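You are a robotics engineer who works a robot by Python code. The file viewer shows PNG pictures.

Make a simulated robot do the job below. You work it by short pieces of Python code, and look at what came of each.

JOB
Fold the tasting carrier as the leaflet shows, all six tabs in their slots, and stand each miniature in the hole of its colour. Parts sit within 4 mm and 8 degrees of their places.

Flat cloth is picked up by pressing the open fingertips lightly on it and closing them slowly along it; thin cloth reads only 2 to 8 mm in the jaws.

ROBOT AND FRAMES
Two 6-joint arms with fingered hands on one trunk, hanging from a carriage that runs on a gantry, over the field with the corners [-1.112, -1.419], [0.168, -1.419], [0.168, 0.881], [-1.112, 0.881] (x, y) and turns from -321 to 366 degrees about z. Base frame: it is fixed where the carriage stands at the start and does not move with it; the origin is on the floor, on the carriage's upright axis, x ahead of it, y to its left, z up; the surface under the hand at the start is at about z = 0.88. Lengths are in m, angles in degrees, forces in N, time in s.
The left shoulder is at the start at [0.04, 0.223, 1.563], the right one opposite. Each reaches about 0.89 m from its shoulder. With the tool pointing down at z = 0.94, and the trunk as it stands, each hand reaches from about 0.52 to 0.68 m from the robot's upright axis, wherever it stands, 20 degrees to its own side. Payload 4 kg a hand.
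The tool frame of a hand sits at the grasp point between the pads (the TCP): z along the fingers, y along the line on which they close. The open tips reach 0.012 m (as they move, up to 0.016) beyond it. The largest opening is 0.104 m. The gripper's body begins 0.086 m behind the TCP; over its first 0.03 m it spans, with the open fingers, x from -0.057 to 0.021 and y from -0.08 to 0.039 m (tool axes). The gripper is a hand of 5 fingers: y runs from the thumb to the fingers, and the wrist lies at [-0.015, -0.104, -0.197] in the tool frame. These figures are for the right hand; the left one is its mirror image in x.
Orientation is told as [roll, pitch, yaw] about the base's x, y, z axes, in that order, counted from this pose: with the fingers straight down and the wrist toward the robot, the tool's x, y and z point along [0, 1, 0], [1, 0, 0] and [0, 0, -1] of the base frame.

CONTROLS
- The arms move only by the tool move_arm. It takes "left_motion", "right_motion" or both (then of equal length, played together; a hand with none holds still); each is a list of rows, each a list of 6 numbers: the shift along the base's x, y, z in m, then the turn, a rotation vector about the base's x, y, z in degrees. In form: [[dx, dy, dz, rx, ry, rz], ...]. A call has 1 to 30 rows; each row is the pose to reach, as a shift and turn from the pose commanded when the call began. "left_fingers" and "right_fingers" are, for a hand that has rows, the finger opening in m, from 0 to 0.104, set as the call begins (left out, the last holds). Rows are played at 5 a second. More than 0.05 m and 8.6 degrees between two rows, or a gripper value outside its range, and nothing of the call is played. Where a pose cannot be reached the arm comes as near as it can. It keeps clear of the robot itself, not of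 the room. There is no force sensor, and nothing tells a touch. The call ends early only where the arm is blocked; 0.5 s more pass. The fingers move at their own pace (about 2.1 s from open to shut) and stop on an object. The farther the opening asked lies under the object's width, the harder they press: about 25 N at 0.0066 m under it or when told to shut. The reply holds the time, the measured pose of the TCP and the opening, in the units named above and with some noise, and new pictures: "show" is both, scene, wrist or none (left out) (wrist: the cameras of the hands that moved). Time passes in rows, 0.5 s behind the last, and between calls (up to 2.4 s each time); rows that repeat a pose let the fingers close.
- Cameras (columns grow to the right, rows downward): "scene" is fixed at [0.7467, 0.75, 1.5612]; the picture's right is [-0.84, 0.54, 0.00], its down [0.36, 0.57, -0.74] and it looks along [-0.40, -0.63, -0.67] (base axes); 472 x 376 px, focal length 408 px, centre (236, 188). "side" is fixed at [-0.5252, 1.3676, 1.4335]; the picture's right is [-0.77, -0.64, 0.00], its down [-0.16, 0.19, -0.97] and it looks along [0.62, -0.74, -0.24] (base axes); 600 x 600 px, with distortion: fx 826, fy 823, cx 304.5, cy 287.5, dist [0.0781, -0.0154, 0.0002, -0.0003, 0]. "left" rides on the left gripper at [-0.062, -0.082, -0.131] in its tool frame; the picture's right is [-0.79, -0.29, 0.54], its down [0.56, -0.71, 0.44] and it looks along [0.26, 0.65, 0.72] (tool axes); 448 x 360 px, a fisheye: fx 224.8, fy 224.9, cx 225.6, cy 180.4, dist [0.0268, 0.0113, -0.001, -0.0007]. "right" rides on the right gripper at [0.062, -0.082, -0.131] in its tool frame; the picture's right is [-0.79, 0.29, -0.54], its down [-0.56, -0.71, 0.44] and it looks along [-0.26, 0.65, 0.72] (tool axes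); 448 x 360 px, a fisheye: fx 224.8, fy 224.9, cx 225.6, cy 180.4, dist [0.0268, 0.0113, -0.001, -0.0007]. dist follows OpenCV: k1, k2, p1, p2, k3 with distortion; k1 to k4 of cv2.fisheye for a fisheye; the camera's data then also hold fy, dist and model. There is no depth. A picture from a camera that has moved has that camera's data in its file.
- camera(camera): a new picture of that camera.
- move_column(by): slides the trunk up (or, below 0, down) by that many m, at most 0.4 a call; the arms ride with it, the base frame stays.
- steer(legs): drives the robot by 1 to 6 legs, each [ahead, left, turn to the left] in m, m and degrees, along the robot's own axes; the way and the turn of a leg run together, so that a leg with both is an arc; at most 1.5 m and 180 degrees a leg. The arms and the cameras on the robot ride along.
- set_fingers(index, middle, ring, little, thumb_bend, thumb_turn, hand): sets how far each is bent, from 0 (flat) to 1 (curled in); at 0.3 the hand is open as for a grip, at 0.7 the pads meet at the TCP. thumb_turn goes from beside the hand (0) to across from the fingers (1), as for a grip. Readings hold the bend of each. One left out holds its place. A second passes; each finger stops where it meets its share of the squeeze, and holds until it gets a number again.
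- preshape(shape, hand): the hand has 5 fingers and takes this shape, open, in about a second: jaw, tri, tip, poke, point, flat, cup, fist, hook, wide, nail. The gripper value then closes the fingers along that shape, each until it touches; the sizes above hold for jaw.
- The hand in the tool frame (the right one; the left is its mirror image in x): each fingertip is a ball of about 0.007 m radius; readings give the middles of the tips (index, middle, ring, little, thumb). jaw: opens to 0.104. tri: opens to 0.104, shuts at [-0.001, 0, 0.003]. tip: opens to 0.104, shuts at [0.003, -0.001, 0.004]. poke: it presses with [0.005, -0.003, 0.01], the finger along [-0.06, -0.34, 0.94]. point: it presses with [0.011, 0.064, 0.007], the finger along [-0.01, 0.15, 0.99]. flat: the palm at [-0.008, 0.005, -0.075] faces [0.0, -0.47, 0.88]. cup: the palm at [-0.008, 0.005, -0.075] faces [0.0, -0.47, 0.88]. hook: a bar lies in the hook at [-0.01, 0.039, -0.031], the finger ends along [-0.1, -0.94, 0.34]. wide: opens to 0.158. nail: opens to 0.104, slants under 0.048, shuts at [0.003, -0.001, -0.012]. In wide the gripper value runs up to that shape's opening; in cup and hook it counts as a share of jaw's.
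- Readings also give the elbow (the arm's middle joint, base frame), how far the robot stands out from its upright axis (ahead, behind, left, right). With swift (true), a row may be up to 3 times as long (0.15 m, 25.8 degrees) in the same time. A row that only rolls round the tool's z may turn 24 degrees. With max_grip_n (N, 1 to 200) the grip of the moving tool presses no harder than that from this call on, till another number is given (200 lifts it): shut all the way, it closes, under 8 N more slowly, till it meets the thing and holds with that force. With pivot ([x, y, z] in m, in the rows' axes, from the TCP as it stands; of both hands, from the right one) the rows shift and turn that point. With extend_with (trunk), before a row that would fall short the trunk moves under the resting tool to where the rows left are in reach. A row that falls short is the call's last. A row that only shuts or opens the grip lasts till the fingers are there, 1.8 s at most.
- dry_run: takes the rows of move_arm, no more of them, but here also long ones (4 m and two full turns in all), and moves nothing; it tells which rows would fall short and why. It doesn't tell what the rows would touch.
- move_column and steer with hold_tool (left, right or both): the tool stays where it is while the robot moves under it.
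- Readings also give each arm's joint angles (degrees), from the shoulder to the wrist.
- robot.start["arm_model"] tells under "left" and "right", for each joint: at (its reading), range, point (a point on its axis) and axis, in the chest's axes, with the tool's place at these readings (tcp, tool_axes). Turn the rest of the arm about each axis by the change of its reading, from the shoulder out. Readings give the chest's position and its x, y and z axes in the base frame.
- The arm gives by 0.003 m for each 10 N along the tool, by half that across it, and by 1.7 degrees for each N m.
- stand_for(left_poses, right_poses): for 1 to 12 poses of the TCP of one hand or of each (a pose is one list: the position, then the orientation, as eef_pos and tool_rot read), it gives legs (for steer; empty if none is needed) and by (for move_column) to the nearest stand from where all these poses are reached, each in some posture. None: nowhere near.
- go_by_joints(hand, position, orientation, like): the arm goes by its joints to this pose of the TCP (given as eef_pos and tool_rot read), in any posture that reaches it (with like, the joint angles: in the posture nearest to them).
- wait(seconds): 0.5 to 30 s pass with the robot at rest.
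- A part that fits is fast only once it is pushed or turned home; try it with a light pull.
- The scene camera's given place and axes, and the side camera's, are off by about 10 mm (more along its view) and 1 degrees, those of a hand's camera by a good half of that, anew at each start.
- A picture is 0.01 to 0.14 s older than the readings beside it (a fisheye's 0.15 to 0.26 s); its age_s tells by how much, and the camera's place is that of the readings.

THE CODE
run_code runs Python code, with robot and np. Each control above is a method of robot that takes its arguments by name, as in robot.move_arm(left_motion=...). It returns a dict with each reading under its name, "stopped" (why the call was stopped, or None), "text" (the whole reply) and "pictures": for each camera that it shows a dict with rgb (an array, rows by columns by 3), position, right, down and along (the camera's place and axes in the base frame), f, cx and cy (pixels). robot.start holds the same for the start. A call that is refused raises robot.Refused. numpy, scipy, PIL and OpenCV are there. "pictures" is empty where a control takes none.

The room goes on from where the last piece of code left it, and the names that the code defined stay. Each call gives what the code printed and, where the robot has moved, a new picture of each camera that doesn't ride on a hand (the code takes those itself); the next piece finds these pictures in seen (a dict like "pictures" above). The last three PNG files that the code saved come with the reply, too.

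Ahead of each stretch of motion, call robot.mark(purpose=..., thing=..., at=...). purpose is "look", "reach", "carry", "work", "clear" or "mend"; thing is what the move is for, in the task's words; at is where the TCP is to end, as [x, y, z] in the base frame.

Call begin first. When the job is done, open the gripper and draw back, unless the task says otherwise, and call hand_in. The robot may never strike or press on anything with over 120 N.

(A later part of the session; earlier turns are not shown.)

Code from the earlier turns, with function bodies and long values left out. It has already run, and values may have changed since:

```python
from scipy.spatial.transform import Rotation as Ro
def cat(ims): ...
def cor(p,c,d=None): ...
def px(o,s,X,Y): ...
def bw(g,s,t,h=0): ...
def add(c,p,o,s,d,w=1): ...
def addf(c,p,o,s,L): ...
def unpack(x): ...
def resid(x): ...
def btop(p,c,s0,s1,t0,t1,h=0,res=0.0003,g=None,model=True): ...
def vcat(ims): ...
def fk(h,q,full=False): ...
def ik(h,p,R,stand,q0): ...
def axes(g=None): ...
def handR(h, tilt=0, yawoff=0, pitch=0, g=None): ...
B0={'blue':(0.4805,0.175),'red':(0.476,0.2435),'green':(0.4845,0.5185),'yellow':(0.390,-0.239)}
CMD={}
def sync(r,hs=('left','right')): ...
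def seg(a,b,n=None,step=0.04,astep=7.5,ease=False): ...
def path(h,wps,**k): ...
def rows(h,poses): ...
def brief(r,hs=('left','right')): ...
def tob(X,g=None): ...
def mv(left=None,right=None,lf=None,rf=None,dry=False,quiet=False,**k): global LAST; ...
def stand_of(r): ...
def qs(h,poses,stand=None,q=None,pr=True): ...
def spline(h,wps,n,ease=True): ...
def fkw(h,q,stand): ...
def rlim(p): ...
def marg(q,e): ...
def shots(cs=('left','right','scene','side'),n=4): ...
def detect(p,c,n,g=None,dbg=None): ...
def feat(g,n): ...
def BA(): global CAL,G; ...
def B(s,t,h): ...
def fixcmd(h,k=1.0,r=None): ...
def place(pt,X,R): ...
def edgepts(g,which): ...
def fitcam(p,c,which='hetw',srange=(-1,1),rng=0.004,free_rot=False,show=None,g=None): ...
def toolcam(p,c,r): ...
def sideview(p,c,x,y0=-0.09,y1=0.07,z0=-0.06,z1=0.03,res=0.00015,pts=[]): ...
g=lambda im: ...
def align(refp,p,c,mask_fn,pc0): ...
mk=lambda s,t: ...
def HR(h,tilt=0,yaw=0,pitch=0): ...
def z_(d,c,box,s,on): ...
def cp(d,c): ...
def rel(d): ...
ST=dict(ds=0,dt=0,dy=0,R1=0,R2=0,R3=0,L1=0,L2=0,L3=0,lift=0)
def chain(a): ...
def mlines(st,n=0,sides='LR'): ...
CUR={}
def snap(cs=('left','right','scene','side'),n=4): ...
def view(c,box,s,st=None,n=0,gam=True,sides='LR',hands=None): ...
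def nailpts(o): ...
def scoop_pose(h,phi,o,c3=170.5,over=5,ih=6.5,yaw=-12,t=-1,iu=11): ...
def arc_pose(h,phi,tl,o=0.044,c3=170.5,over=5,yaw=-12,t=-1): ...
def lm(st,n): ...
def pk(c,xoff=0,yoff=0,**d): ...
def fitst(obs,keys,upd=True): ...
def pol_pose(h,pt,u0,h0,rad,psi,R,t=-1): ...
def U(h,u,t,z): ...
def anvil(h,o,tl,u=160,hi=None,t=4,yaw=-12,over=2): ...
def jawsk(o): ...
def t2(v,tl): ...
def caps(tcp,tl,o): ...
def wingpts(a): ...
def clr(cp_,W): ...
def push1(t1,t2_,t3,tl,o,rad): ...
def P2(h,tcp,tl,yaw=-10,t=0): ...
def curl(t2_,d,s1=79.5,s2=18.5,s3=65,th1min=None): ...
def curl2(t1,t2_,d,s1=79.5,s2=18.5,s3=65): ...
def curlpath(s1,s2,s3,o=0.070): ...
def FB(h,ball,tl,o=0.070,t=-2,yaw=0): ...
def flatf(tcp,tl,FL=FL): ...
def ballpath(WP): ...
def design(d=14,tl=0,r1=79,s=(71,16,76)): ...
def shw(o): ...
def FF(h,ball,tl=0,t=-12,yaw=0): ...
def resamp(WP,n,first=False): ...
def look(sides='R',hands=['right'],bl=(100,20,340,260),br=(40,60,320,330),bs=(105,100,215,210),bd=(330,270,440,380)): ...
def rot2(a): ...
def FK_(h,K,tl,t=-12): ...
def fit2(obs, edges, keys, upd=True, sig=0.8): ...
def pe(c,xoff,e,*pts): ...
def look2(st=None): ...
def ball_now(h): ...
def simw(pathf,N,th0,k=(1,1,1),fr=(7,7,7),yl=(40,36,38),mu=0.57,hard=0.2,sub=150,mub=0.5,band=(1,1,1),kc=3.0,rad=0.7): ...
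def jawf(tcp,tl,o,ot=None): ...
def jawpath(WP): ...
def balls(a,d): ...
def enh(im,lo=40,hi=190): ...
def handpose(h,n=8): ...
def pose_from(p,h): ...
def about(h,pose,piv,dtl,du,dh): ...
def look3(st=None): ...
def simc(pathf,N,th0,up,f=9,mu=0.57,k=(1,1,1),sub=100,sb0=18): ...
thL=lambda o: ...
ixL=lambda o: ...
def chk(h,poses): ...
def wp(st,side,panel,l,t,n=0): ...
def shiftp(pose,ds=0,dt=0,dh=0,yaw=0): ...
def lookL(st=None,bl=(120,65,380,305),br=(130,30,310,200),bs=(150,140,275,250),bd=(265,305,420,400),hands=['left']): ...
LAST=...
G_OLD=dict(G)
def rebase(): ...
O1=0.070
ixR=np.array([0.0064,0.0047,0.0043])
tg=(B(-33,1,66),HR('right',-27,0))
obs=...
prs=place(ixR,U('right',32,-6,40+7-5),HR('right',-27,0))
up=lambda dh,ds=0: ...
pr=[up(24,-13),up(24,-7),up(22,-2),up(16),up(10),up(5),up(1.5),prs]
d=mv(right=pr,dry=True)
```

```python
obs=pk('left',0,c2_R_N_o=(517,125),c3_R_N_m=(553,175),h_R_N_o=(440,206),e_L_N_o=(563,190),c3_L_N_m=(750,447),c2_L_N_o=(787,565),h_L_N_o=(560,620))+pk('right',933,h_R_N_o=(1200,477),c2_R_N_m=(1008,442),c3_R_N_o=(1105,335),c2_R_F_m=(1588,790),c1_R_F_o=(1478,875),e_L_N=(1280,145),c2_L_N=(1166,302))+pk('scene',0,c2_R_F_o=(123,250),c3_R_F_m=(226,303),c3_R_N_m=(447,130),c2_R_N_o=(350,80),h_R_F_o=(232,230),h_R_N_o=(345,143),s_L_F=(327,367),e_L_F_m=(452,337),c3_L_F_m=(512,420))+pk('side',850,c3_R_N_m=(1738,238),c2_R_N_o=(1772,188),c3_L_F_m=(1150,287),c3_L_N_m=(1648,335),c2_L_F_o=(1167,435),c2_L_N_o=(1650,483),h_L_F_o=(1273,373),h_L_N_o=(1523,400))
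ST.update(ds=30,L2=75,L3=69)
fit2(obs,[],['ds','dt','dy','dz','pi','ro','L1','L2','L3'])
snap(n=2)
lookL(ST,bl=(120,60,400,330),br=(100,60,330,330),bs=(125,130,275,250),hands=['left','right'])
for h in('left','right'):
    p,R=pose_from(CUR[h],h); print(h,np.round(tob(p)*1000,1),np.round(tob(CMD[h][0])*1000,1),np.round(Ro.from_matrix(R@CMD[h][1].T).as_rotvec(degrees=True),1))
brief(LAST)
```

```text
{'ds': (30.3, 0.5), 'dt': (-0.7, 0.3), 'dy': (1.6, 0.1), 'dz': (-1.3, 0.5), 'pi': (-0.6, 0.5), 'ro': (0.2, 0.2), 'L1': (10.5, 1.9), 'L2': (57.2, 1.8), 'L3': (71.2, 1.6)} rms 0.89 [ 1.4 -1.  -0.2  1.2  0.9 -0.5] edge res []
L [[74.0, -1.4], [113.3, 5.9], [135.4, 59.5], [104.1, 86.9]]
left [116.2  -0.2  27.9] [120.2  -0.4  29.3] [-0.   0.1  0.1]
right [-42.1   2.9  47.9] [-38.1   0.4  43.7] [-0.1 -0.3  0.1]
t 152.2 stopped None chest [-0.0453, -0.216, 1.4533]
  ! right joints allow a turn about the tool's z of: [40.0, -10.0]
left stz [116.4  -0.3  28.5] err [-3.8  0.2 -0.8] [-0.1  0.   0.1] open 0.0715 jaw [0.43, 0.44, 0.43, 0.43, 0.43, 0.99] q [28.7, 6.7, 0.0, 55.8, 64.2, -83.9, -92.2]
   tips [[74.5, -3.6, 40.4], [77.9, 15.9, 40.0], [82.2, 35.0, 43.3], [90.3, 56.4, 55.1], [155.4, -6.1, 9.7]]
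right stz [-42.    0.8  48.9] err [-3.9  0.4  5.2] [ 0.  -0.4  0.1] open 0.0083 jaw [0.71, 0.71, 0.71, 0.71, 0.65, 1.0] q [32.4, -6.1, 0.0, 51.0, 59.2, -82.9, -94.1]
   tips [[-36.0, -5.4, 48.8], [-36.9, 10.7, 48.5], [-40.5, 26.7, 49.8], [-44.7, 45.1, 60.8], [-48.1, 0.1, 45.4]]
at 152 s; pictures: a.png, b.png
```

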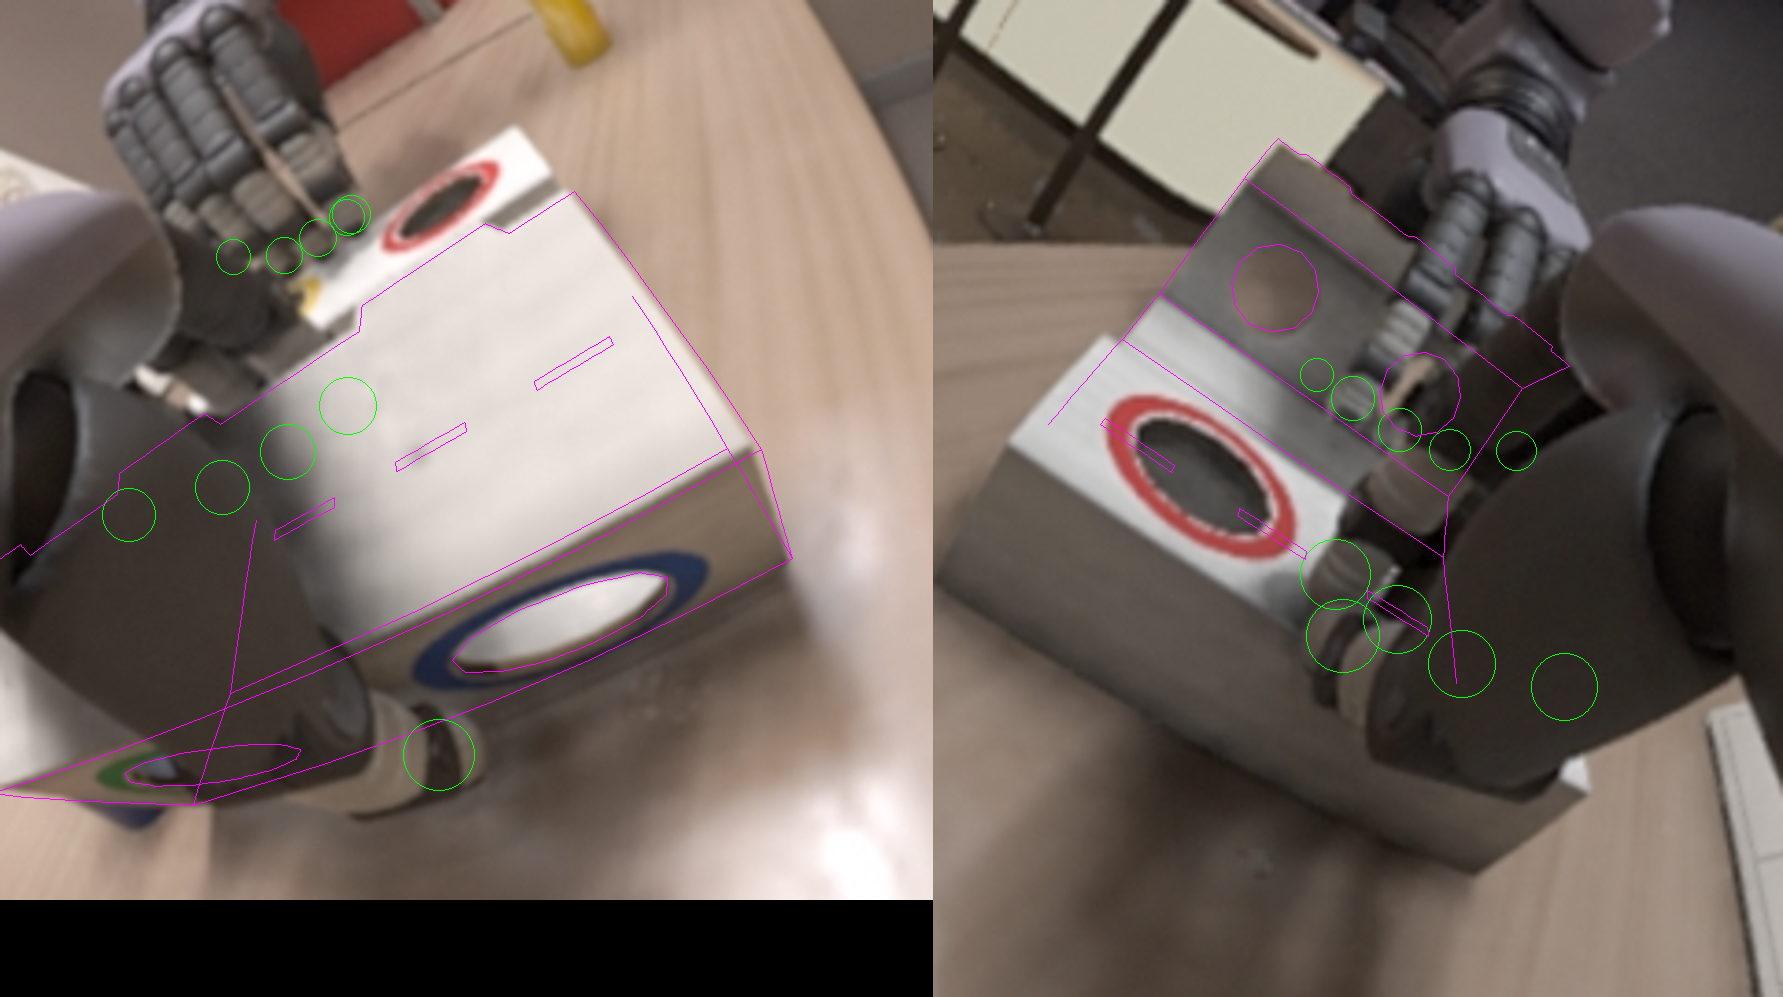

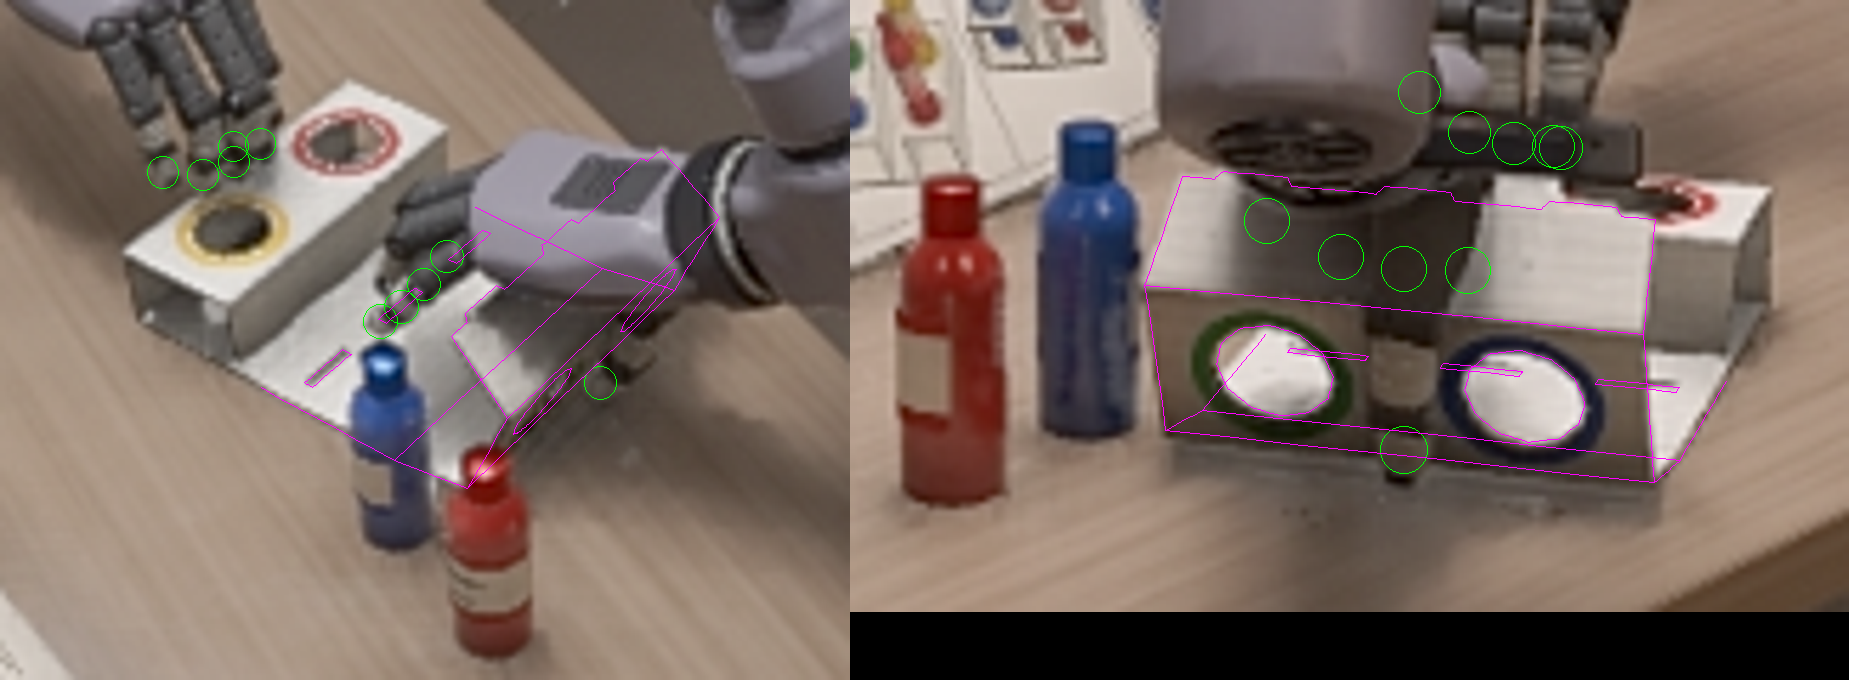

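```python
ST.update(dz=0.2,pi=0,ro=0); rebase()
print({k:np.round(tob(np.r_[v[:2],0.88])*1000,1) for k,v in B0.items()}, 'from start',np.round(tob([G_OLD['cx'],G_OLD['cy'],0.88])*1000,1))
print(np.round(tob(CMD['left'][0])*1000,1),np.round(tob(CMD['right'][0])*1000,1))
W=wingpts([0,32,69])[0]
for tl in(-21,-26):
  for u in(125,130,135,140):
    for h in(24,28,32):
        c=caps(np.array([u,h],float),tl,O1); print(tl,u,h,np.round(c[0][0][0],1),round(clr(c[0],W),1),round(clr(c[1],W),1))
```

```text
axis check [-0. -0.  0.] 22.926926912851865
{'blue': array([ 99.2, 102.6,  -1.9]), 'red': array([164. , 125.1,  -1.9]), 'green': array([414. , 240.1,  -1.9]), 'yellow': array([-246.9, -142. ,   -1.9])} from start [-60.9  -0.5  -1.9]
[89.9  2.7 29.3] [-68.5  -0.9  43.7]
-21 125 24 [162.9   5.6] -3.9 27.0
-21 125 28 [162.9   9.6] -4.6 31.0
-21 125 32 [162.9  13.6] -5.5 35.0
-21 130 24 [167.9   5.6] 1.0 26.7
-21 130 28 [167.9   9.6] 0.3 29.4
-21 130 32 [167.9  13.6] -0.6 32.0
-21 135 24 [172.9   5.6] 6.0 23.0
-21 135 28 [172.9   9.6] 5.2 25.6
-21 135 32 [172.9  13.6] 4.3 28.4
-21 140 24 [177.9   5.6] 10.9 19.2
-21 140 28 [177.9   9.6] 10.0 22.0
-21 140 32 [177.9  13.6] 9.1 24.5
-26 125 24 [161.2   2.3] -3.3 25.7
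-26 125 28 [161.2   6.3] -3.6 28.6
-26 125 32 [161.2  10.3] -4.8 31.6
-26 130 24 [166.2   2.3] 1.6 22.3
-26 130 28 [166.2   6.3] 1.2 25.2
-26 130 32 [166.2  10.3] 0.0 28.1
-26 135 24 [171.2   2.3] 6.5 18.8
-26 135 28 [171.2   6.3] 5.9 21.8
-26 135 32 [171.2  10.3] 4.7 24.7
-26 140 24 [176.2   2.3] 11.5 15.5
-26 140 28 [176.2   6.3] 10.7 18.3
-26 140 32 [176.2  10.3] 9.5 21.3
at 152 s; pictures: none, as the robot has not moved
```

```python
import linecache,inspect,re
snap()
from PIL import Image
im=cat([Image.fromarray(CUR[c]['rgb']) for c in ('left','right')]) if False else None
for c in ('scene',): Image.fromarray(CUR[c]['rgb'].astype(np.uint8)).resize((944,752),Image.LANCZOS).save('a.png')
Image.fromarray(np.hstack([CUR[c]['rgb'].astype(np.uint8) for c in ('left','right')])).resize((1792,720),Image.LANCZOS).save('b.png')
Image.fromarray(CUR['side']['rgb'].astype(np.uint8)).resize((900,900),Image.LANCZOS).save('c.png')
brief(LAST)
```

```text
t 152.2 stopped None chest [-0.0453, -0.216, 1.4533]
  ! right joints allow a turn about the tool's z of: [40.0, -10.0]
left stz [86.1  2.8 28.5] err [-3.8  0.1 -0.8] [-0.1  0.   0.1] open 0.0715 jaw [0.43, 0.44, 0.43, 0.43, 0.43, 0.99] q [28.7, 6.7, 0.0, 55.8, 64.2, -83.9, -92.2]
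   tips [[44.2, -1.7, 40.4], [47.1, 17.9, 40.0], [50.8, 37.1, 43.3], [58.3, 58.7, 55.1], [125.2, -1.9, 9.7]]
right stz [-72.3  -0.6  48.9] err [-3.9  0.3  5.2] [ 0.  -0.4  0.1] open 0.0083 jaw [0.71, 0.71, 0.71, 0.71, 0.65, 1.0] q [32.4, -6.1, 0.0, 51.0, 59.2, -82.9, -94.1]
   tips [[-66.2, -6.6, 48.8], [-67.5, 9.5, 48.5], [-71.6, 25.4, 49.8], [-76.3, 43.6, 60.8], [-78.4, -1.5, 45.4]]
at 152 s; pictures: a.png, b.png, c.png
```

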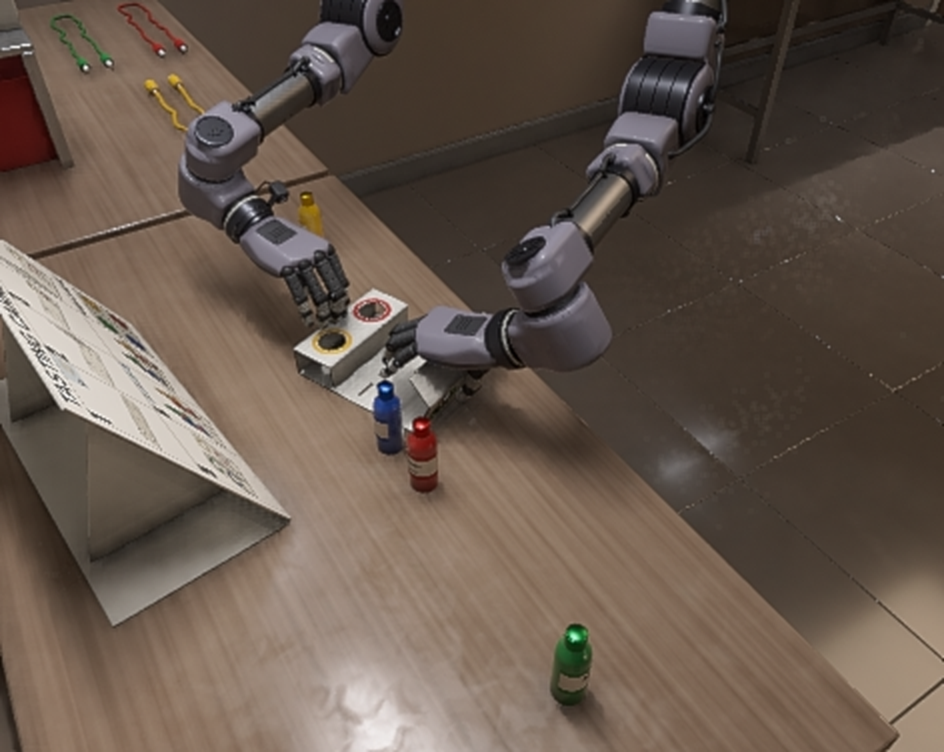

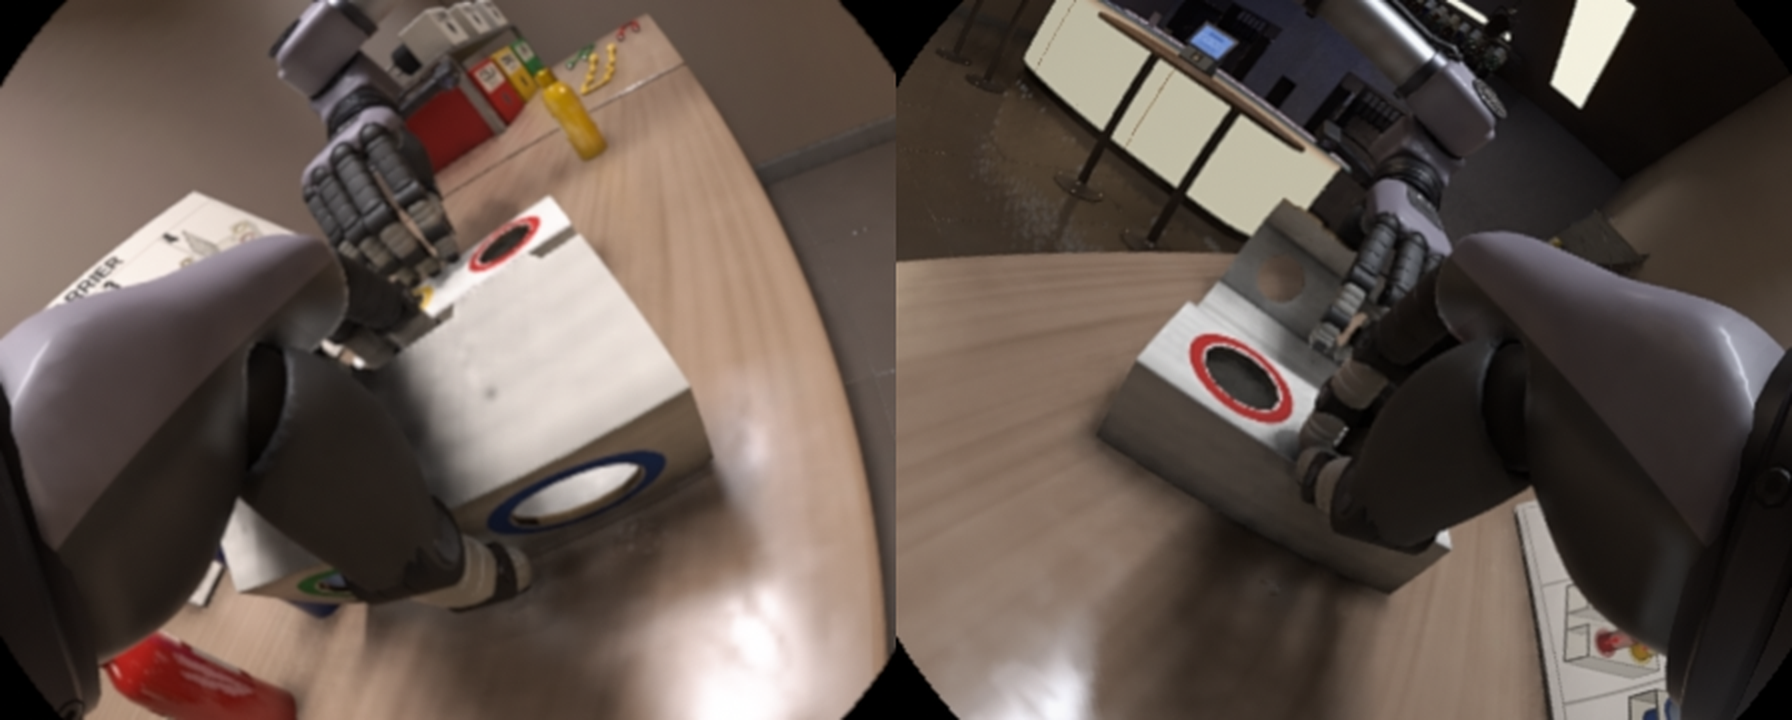

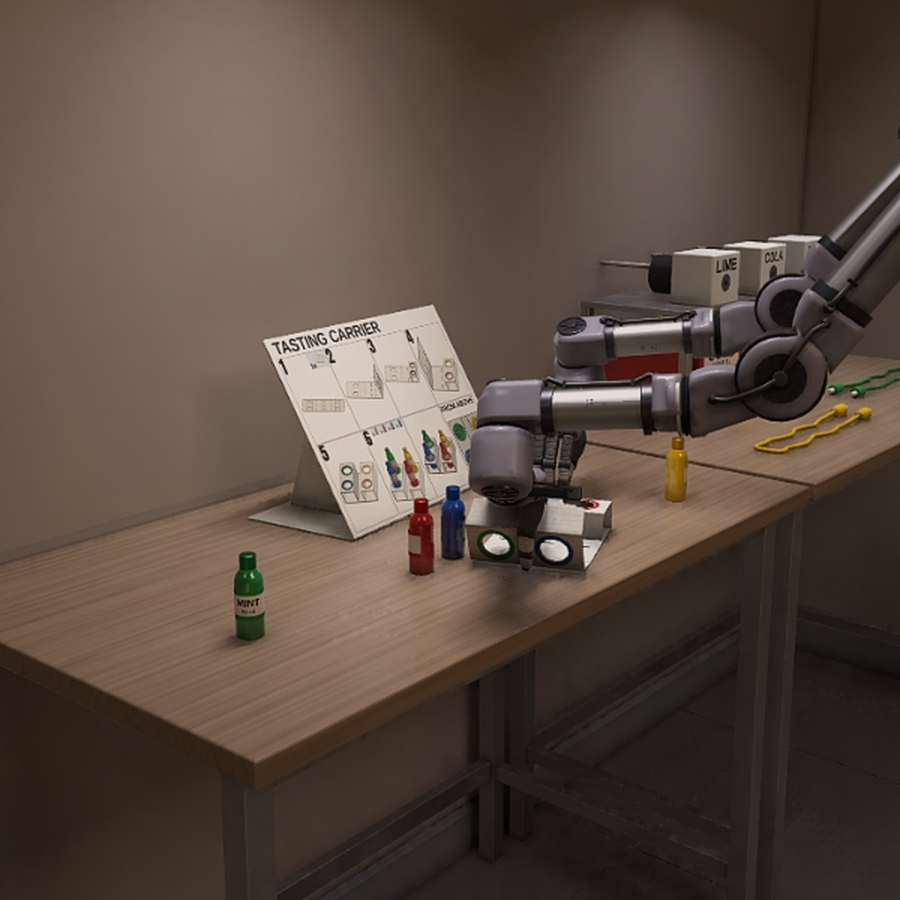

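```python
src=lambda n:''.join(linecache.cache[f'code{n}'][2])
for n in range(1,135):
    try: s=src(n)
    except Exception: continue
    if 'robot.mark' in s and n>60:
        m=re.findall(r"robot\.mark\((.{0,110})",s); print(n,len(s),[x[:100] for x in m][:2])
```

```text
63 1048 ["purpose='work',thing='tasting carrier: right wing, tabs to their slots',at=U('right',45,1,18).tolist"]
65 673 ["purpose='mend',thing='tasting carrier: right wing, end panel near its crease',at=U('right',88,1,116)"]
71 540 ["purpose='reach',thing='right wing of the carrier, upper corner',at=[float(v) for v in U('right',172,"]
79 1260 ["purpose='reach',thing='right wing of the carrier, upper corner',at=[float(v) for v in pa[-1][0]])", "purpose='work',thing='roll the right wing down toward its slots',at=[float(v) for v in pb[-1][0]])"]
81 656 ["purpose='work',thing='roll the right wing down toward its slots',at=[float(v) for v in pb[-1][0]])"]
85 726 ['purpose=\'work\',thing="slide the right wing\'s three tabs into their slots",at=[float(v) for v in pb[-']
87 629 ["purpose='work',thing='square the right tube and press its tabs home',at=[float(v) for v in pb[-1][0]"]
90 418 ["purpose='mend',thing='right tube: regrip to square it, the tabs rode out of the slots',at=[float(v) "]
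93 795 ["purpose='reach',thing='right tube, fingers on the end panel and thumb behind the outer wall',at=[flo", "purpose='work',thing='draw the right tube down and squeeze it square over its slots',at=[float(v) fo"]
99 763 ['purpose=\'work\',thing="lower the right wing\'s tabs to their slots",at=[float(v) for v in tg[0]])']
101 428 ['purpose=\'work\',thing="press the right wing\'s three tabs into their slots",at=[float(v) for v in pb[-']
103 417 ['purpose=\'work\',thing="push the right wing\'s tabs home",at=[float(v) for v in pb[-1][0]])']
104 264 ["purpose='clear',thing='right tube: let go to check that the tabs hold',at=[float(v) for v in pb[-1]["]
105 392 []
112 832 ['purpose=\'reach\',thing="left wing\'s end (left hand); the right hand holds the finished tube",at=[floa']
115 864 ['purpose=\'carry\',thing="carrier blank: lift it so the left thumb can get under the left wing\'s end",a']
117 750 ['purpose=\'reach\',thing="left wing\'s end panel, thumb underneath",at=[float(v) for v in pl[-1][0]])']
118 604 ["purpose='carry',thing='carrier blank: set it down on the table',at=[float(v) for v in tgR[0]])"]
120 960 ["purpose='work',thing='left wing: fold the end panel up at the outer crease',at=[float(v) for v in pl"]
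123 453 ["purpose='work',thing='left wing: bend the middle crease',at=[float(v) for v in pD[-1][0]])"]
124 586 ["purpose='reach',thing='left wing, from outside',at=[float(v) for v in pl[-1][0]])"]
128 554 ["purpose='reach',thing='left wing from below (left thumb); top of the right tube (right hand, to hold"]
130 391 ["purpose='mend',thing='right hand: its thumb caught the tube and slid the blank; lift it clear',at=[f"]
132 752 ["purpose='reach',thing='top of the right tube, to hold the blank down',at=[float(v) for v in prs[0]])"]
at 152 s; pictures: none, as the robot has not moved
```

```python
tgL=(U('left',137,3,27.5),CMD['left'][1])
pl=seg(CMD['left'],tgL,4,ease=True)
pr=[shiftp(CMD['right'],ds,0,dh) for ds,dh in [(-1,4),(-3,12),(-4,23),(-2,33),(2,38)]]
d1=mv(left=pl,dry=True); d2=mv(right=pr,dry=True)
if 'every row' in d1['text'] and 'every row' in d2['text']:
    robot.mark(purpose='mend',thing='left wing: ease the thumb off so the right hand can take a better hold',at=[float(v) for v in tgL[0]])
    r=mv(left=pl)
    robot.mark(purpose='mend',thing='right hand: off the outer edge of the tube, to press nearer the middle',at=[float(v) for v in pr[-1][0]])
    r=mv(right=pr,rf=0.012)
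    r=robot.preshape(shape='poke',hand='right'); LAST=r; brief(r); print(r['right_fingertips'])
    ST.update(L1=0,L2=32,L3=69)
    snap(n=4)
    def lookB(st=None,bl=(120,60,400,330),br=(100,60,330,330),bs=(125,130,275,250),bd=(290,305,430,400),hands=['left','right']):
        a=view('left',bl,900/(bl[3]-bl[1]),st,hands=hands); b=view('right',br,900/(br[3]-br[1]),st,hands=hands)
        cat([a,b]).save('a.png')
        a=view('scene',bs,850/(bs[2]-bs[0]),st,hands=hands); b=view('side',bd,1000/(bd[2]-bd[0]),st,hands=hands)
        cat([a,b]).save('b.png')
    lookB(ST)
```

```text
every row is in reach
left fingertips at the last pose, as now bent (base frame): [[0.388, 0.129, 0.919], [0.404, 0.139, 0.919], [0.421, 0.149, 0.923], [0.437, 0.165, 0.935], [0.356, 0.203, 0.89]]
every row is in reach
right fingertips at the last pose, as now bent (base frame): [[0.442, -0.015, 0.962], [0.457, -0.009, 0.962], [0.473, -0.007, 0.963], [0.491, -0.005, 0.975], [0.451, -0.024, 0.96]]
t 154.1 stopped None chest [-0.0451, -0.2157, 1.4531]
  ! left joints allow a turn about the tool's z of: [10.0, -130.0]
left stz [134.3   2.7  26.6] err [-2.7 -0.3 -0.9] [-0.   0.1  0.1] open 0.0707 jaw [0.43, 0.44, 0.43, 0.43, 0.43, 0.99] q [30.8, 11.4, 0.0, 50.7, 68.1, -85.5, -96.3]
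   tips [[92.5, -1.8, 38.4], [95.3, 17.8, 38.0], [99.1, 37.0, 41.3], [106.5, 58.6, 53.2], [171.6, -2.2, 8.9]]
t 155.6 stopped None chest [-0.0458, -0.2155, 1.4531]
  ! right joints allow a turn about the tool's z of: [40.0, -30.0]
right stz [-67.1  -0.9  80.7] err [-0.6 -0.1 -1. ] [ 0.1 -0.2  0.1] open 0.0123 jaw [0.65, 0.65, 0.65, 0.65, 0.65, 1.0] q [29.3, -7.1, 0.0, 61.9, 57.6, -86.9, -87.1]
   tips [[-53.1, -7.3, 83.0], [-54.7, 8.7, 82.2], [-56.1, 26.1, 85.7], [-61.3, 45.0, 97.9], [-77.9, -0.9, 72.4]]
t 157.2 stopped None chest [-0.0451, -0.2155, 1.4518]
left stz [135.2   1.2  26.3] err [-1.8 -1.8 -1.2] [0.1 0.2 0.1] open 0.0715 jaw [0.43, 0.44, 0.43, 0.43, 0.42, 0.99] q [30.8, 11.5, 0.0, 50.9, 68.0, -85.5, -96.1]
   tips [[93.3, -3.3, 38.0], [96.1, 16.3, 37.6], [99.8, 35.5, 40.9], [107.3, 57.1, 52.7], [173.8, -3.2, 7.9]]
right stz [-66.8  -0.7  80.7] err [-0.4  0.1 -1. ] [ 0.1 -0.2  0.1] open 0.0 poke [0.68, 0.9, 0.93, 0.91, 1.0, 0.96] q [29.4, -7.1, 0.0, 61.8, 57.7, -86.8, -87.1]
   tips [[-60.1, -6.5, 78.1], [-89.1, 8.6, 116.0], [-97.6, 24.1, 124.5], [-100.8, 40.2, 125.5], [-83.3, -11.6, 114.8]]
[[0.006, 0.0047, 0.0053], [-0.01, -0.0036, -0.0414], [-0.0258, -0.007, -0.0526], [-0.042, -0.009, -0.0547], [0.0103, 0.0005, -0.038]]
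at 157 s; pictures: scene, side, a.png, b.png
```

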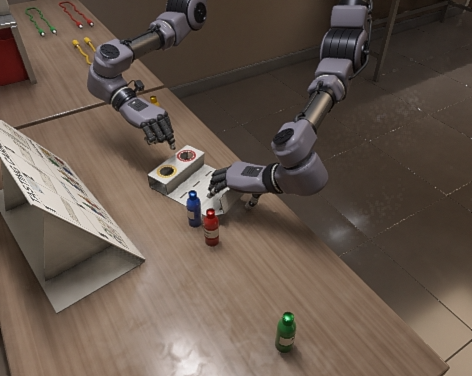

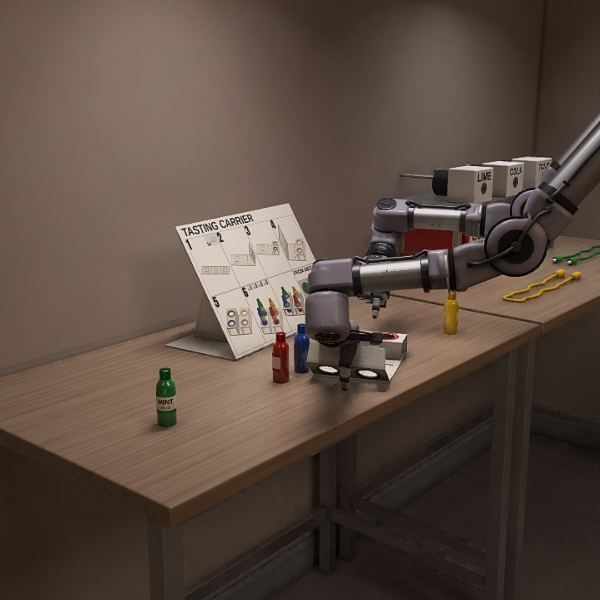

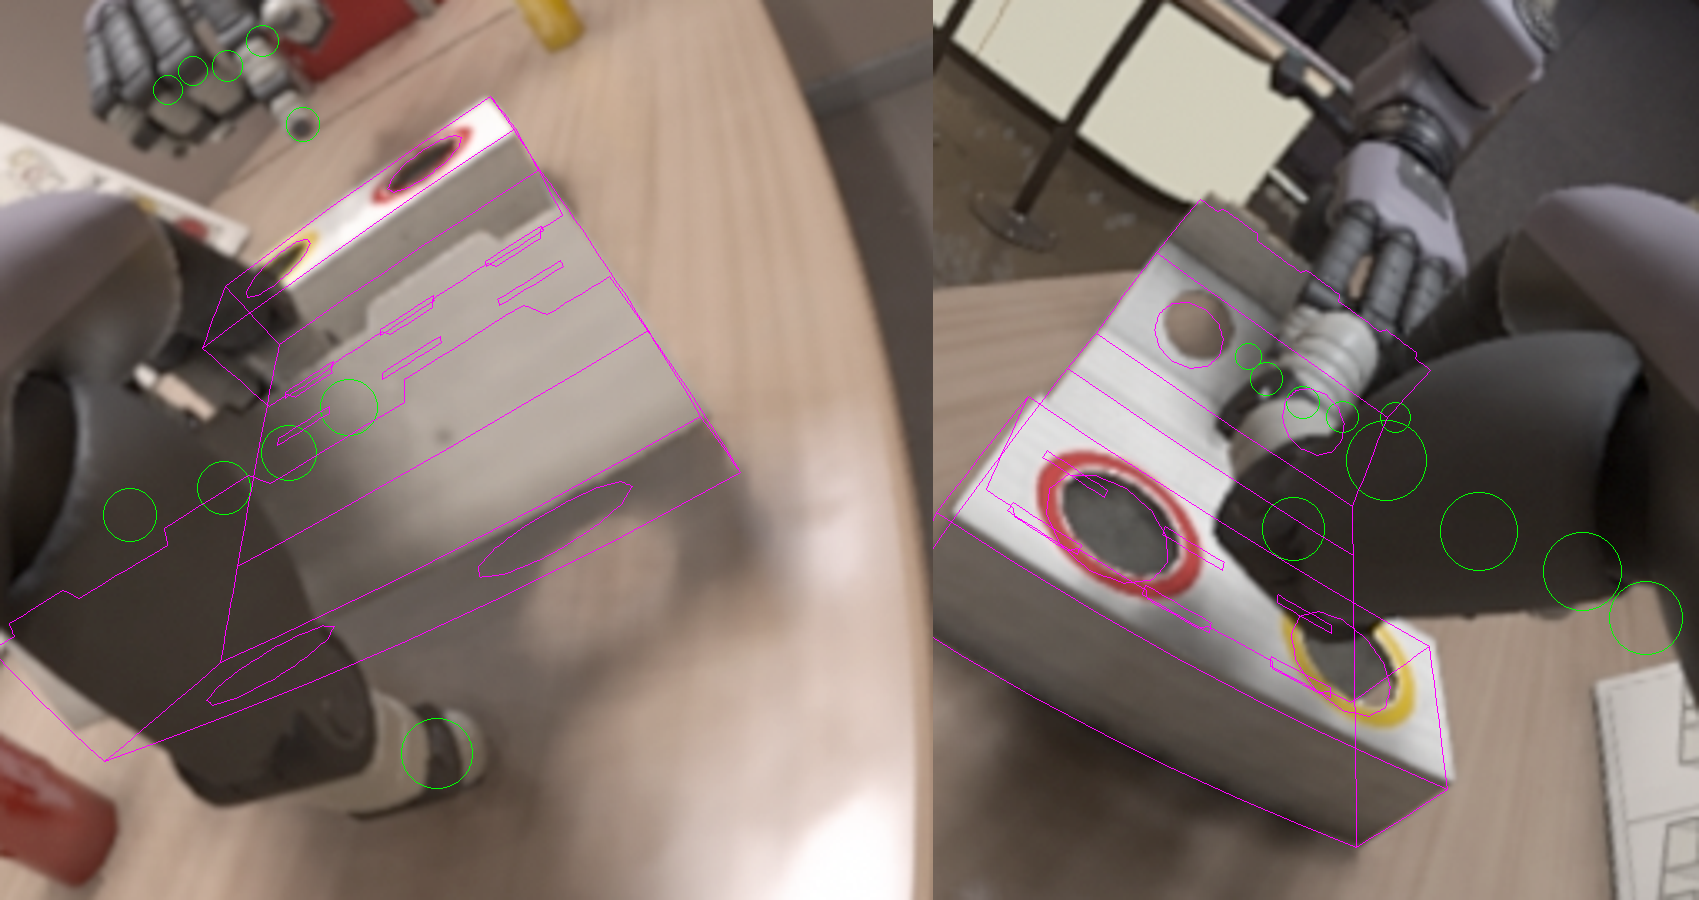

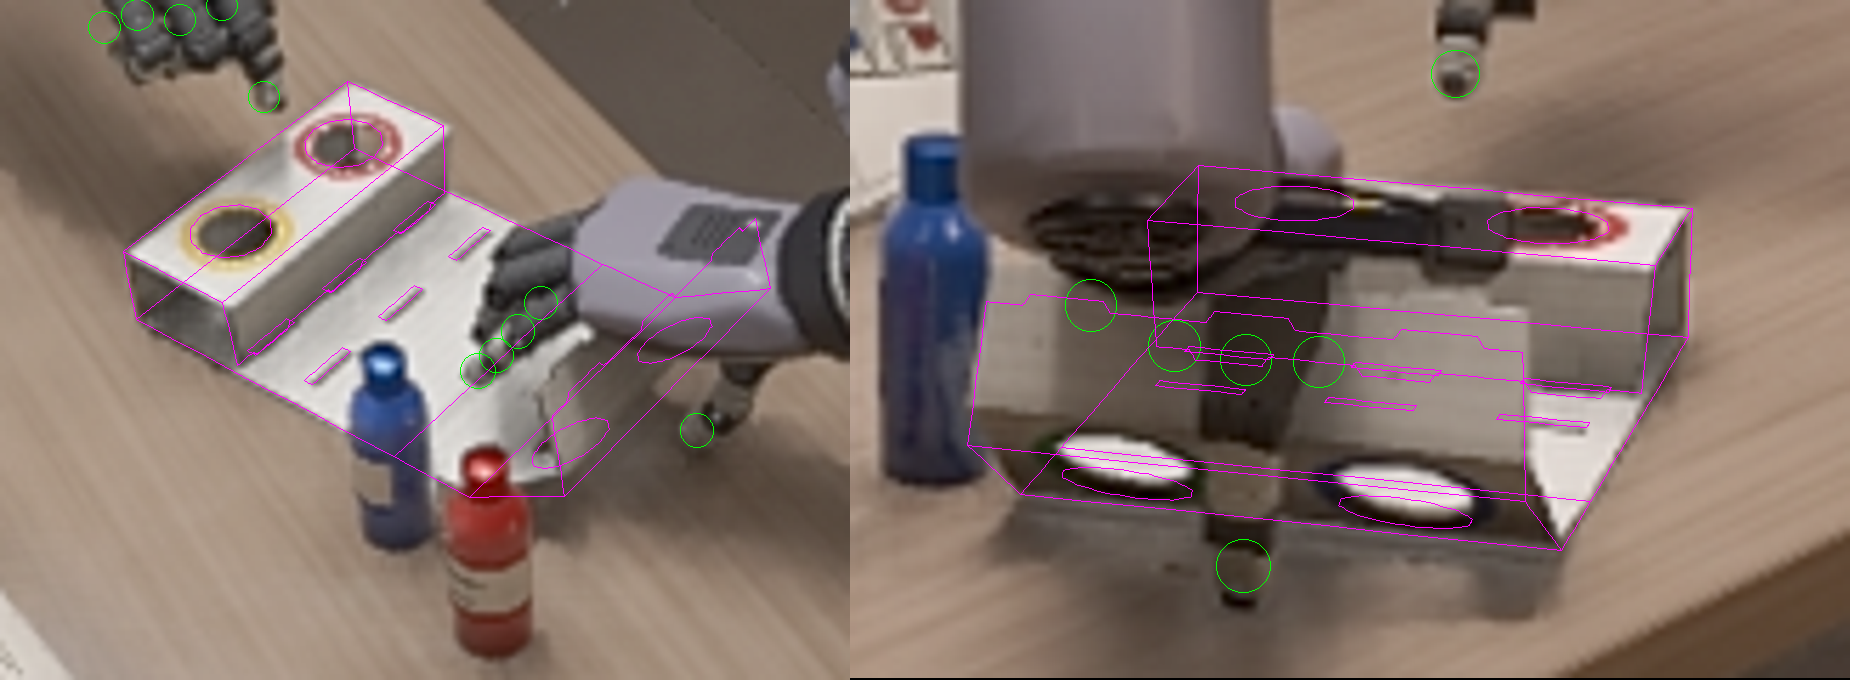

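```python
snap(n=6)
a=view('side',(300,325,430,395),14,None); a.save('a.png')
b=view('scene',(140,138,250,228),10,None); b.save('b.png')
c=view('right',(100,100,250,260),6,None); d=view('left',(230,90,370,240),6.4,None); cat([c,d]).save('c.png')
brief(LAST)
```

```text
t 157.2 stopped None chest [-0.0451, -0.2155, 1.4518]
left stz [135.2   1.2  26.3] err [-1.8 -1.8 -1.2] [0.1 0.2 0.1] open 0.0715 jaw [0.43, 0.44, 0.43, 0.43, 0.42, 0.99] q [30.8, 11.5, 0.0, 50.9, 68.0, -85.5, -96.1]
   tips [[93.3, -3.3, 38.0], [96.1, 16.3, 37.6], [99.8, 35.5, 40.9], [107.3, 57.1, 52.7], [173.8, -3.2, 7.9]]
right stz [-66.8  -0.7  80.7] err [-0.4  0.1 -1. ] [ 0.1 -0.2  0.1] open 0.0 poke [0.68, 0.9, 0.93, 0.91, 1.0, 0.96] q [29.4, -7.1, 0.0, 61.8, 57.7, -86.8, -87.1]
   tips [[-60.1, -6.5, 78.1], [-89.1, 8.6, 116.0], [-97.6, 24.1, 124.5], [-100.8, 40.2, 125.5], [-83.3, -11.6, 114.8]]
at 157 s; pictures: a.png, b.png, c.png
```

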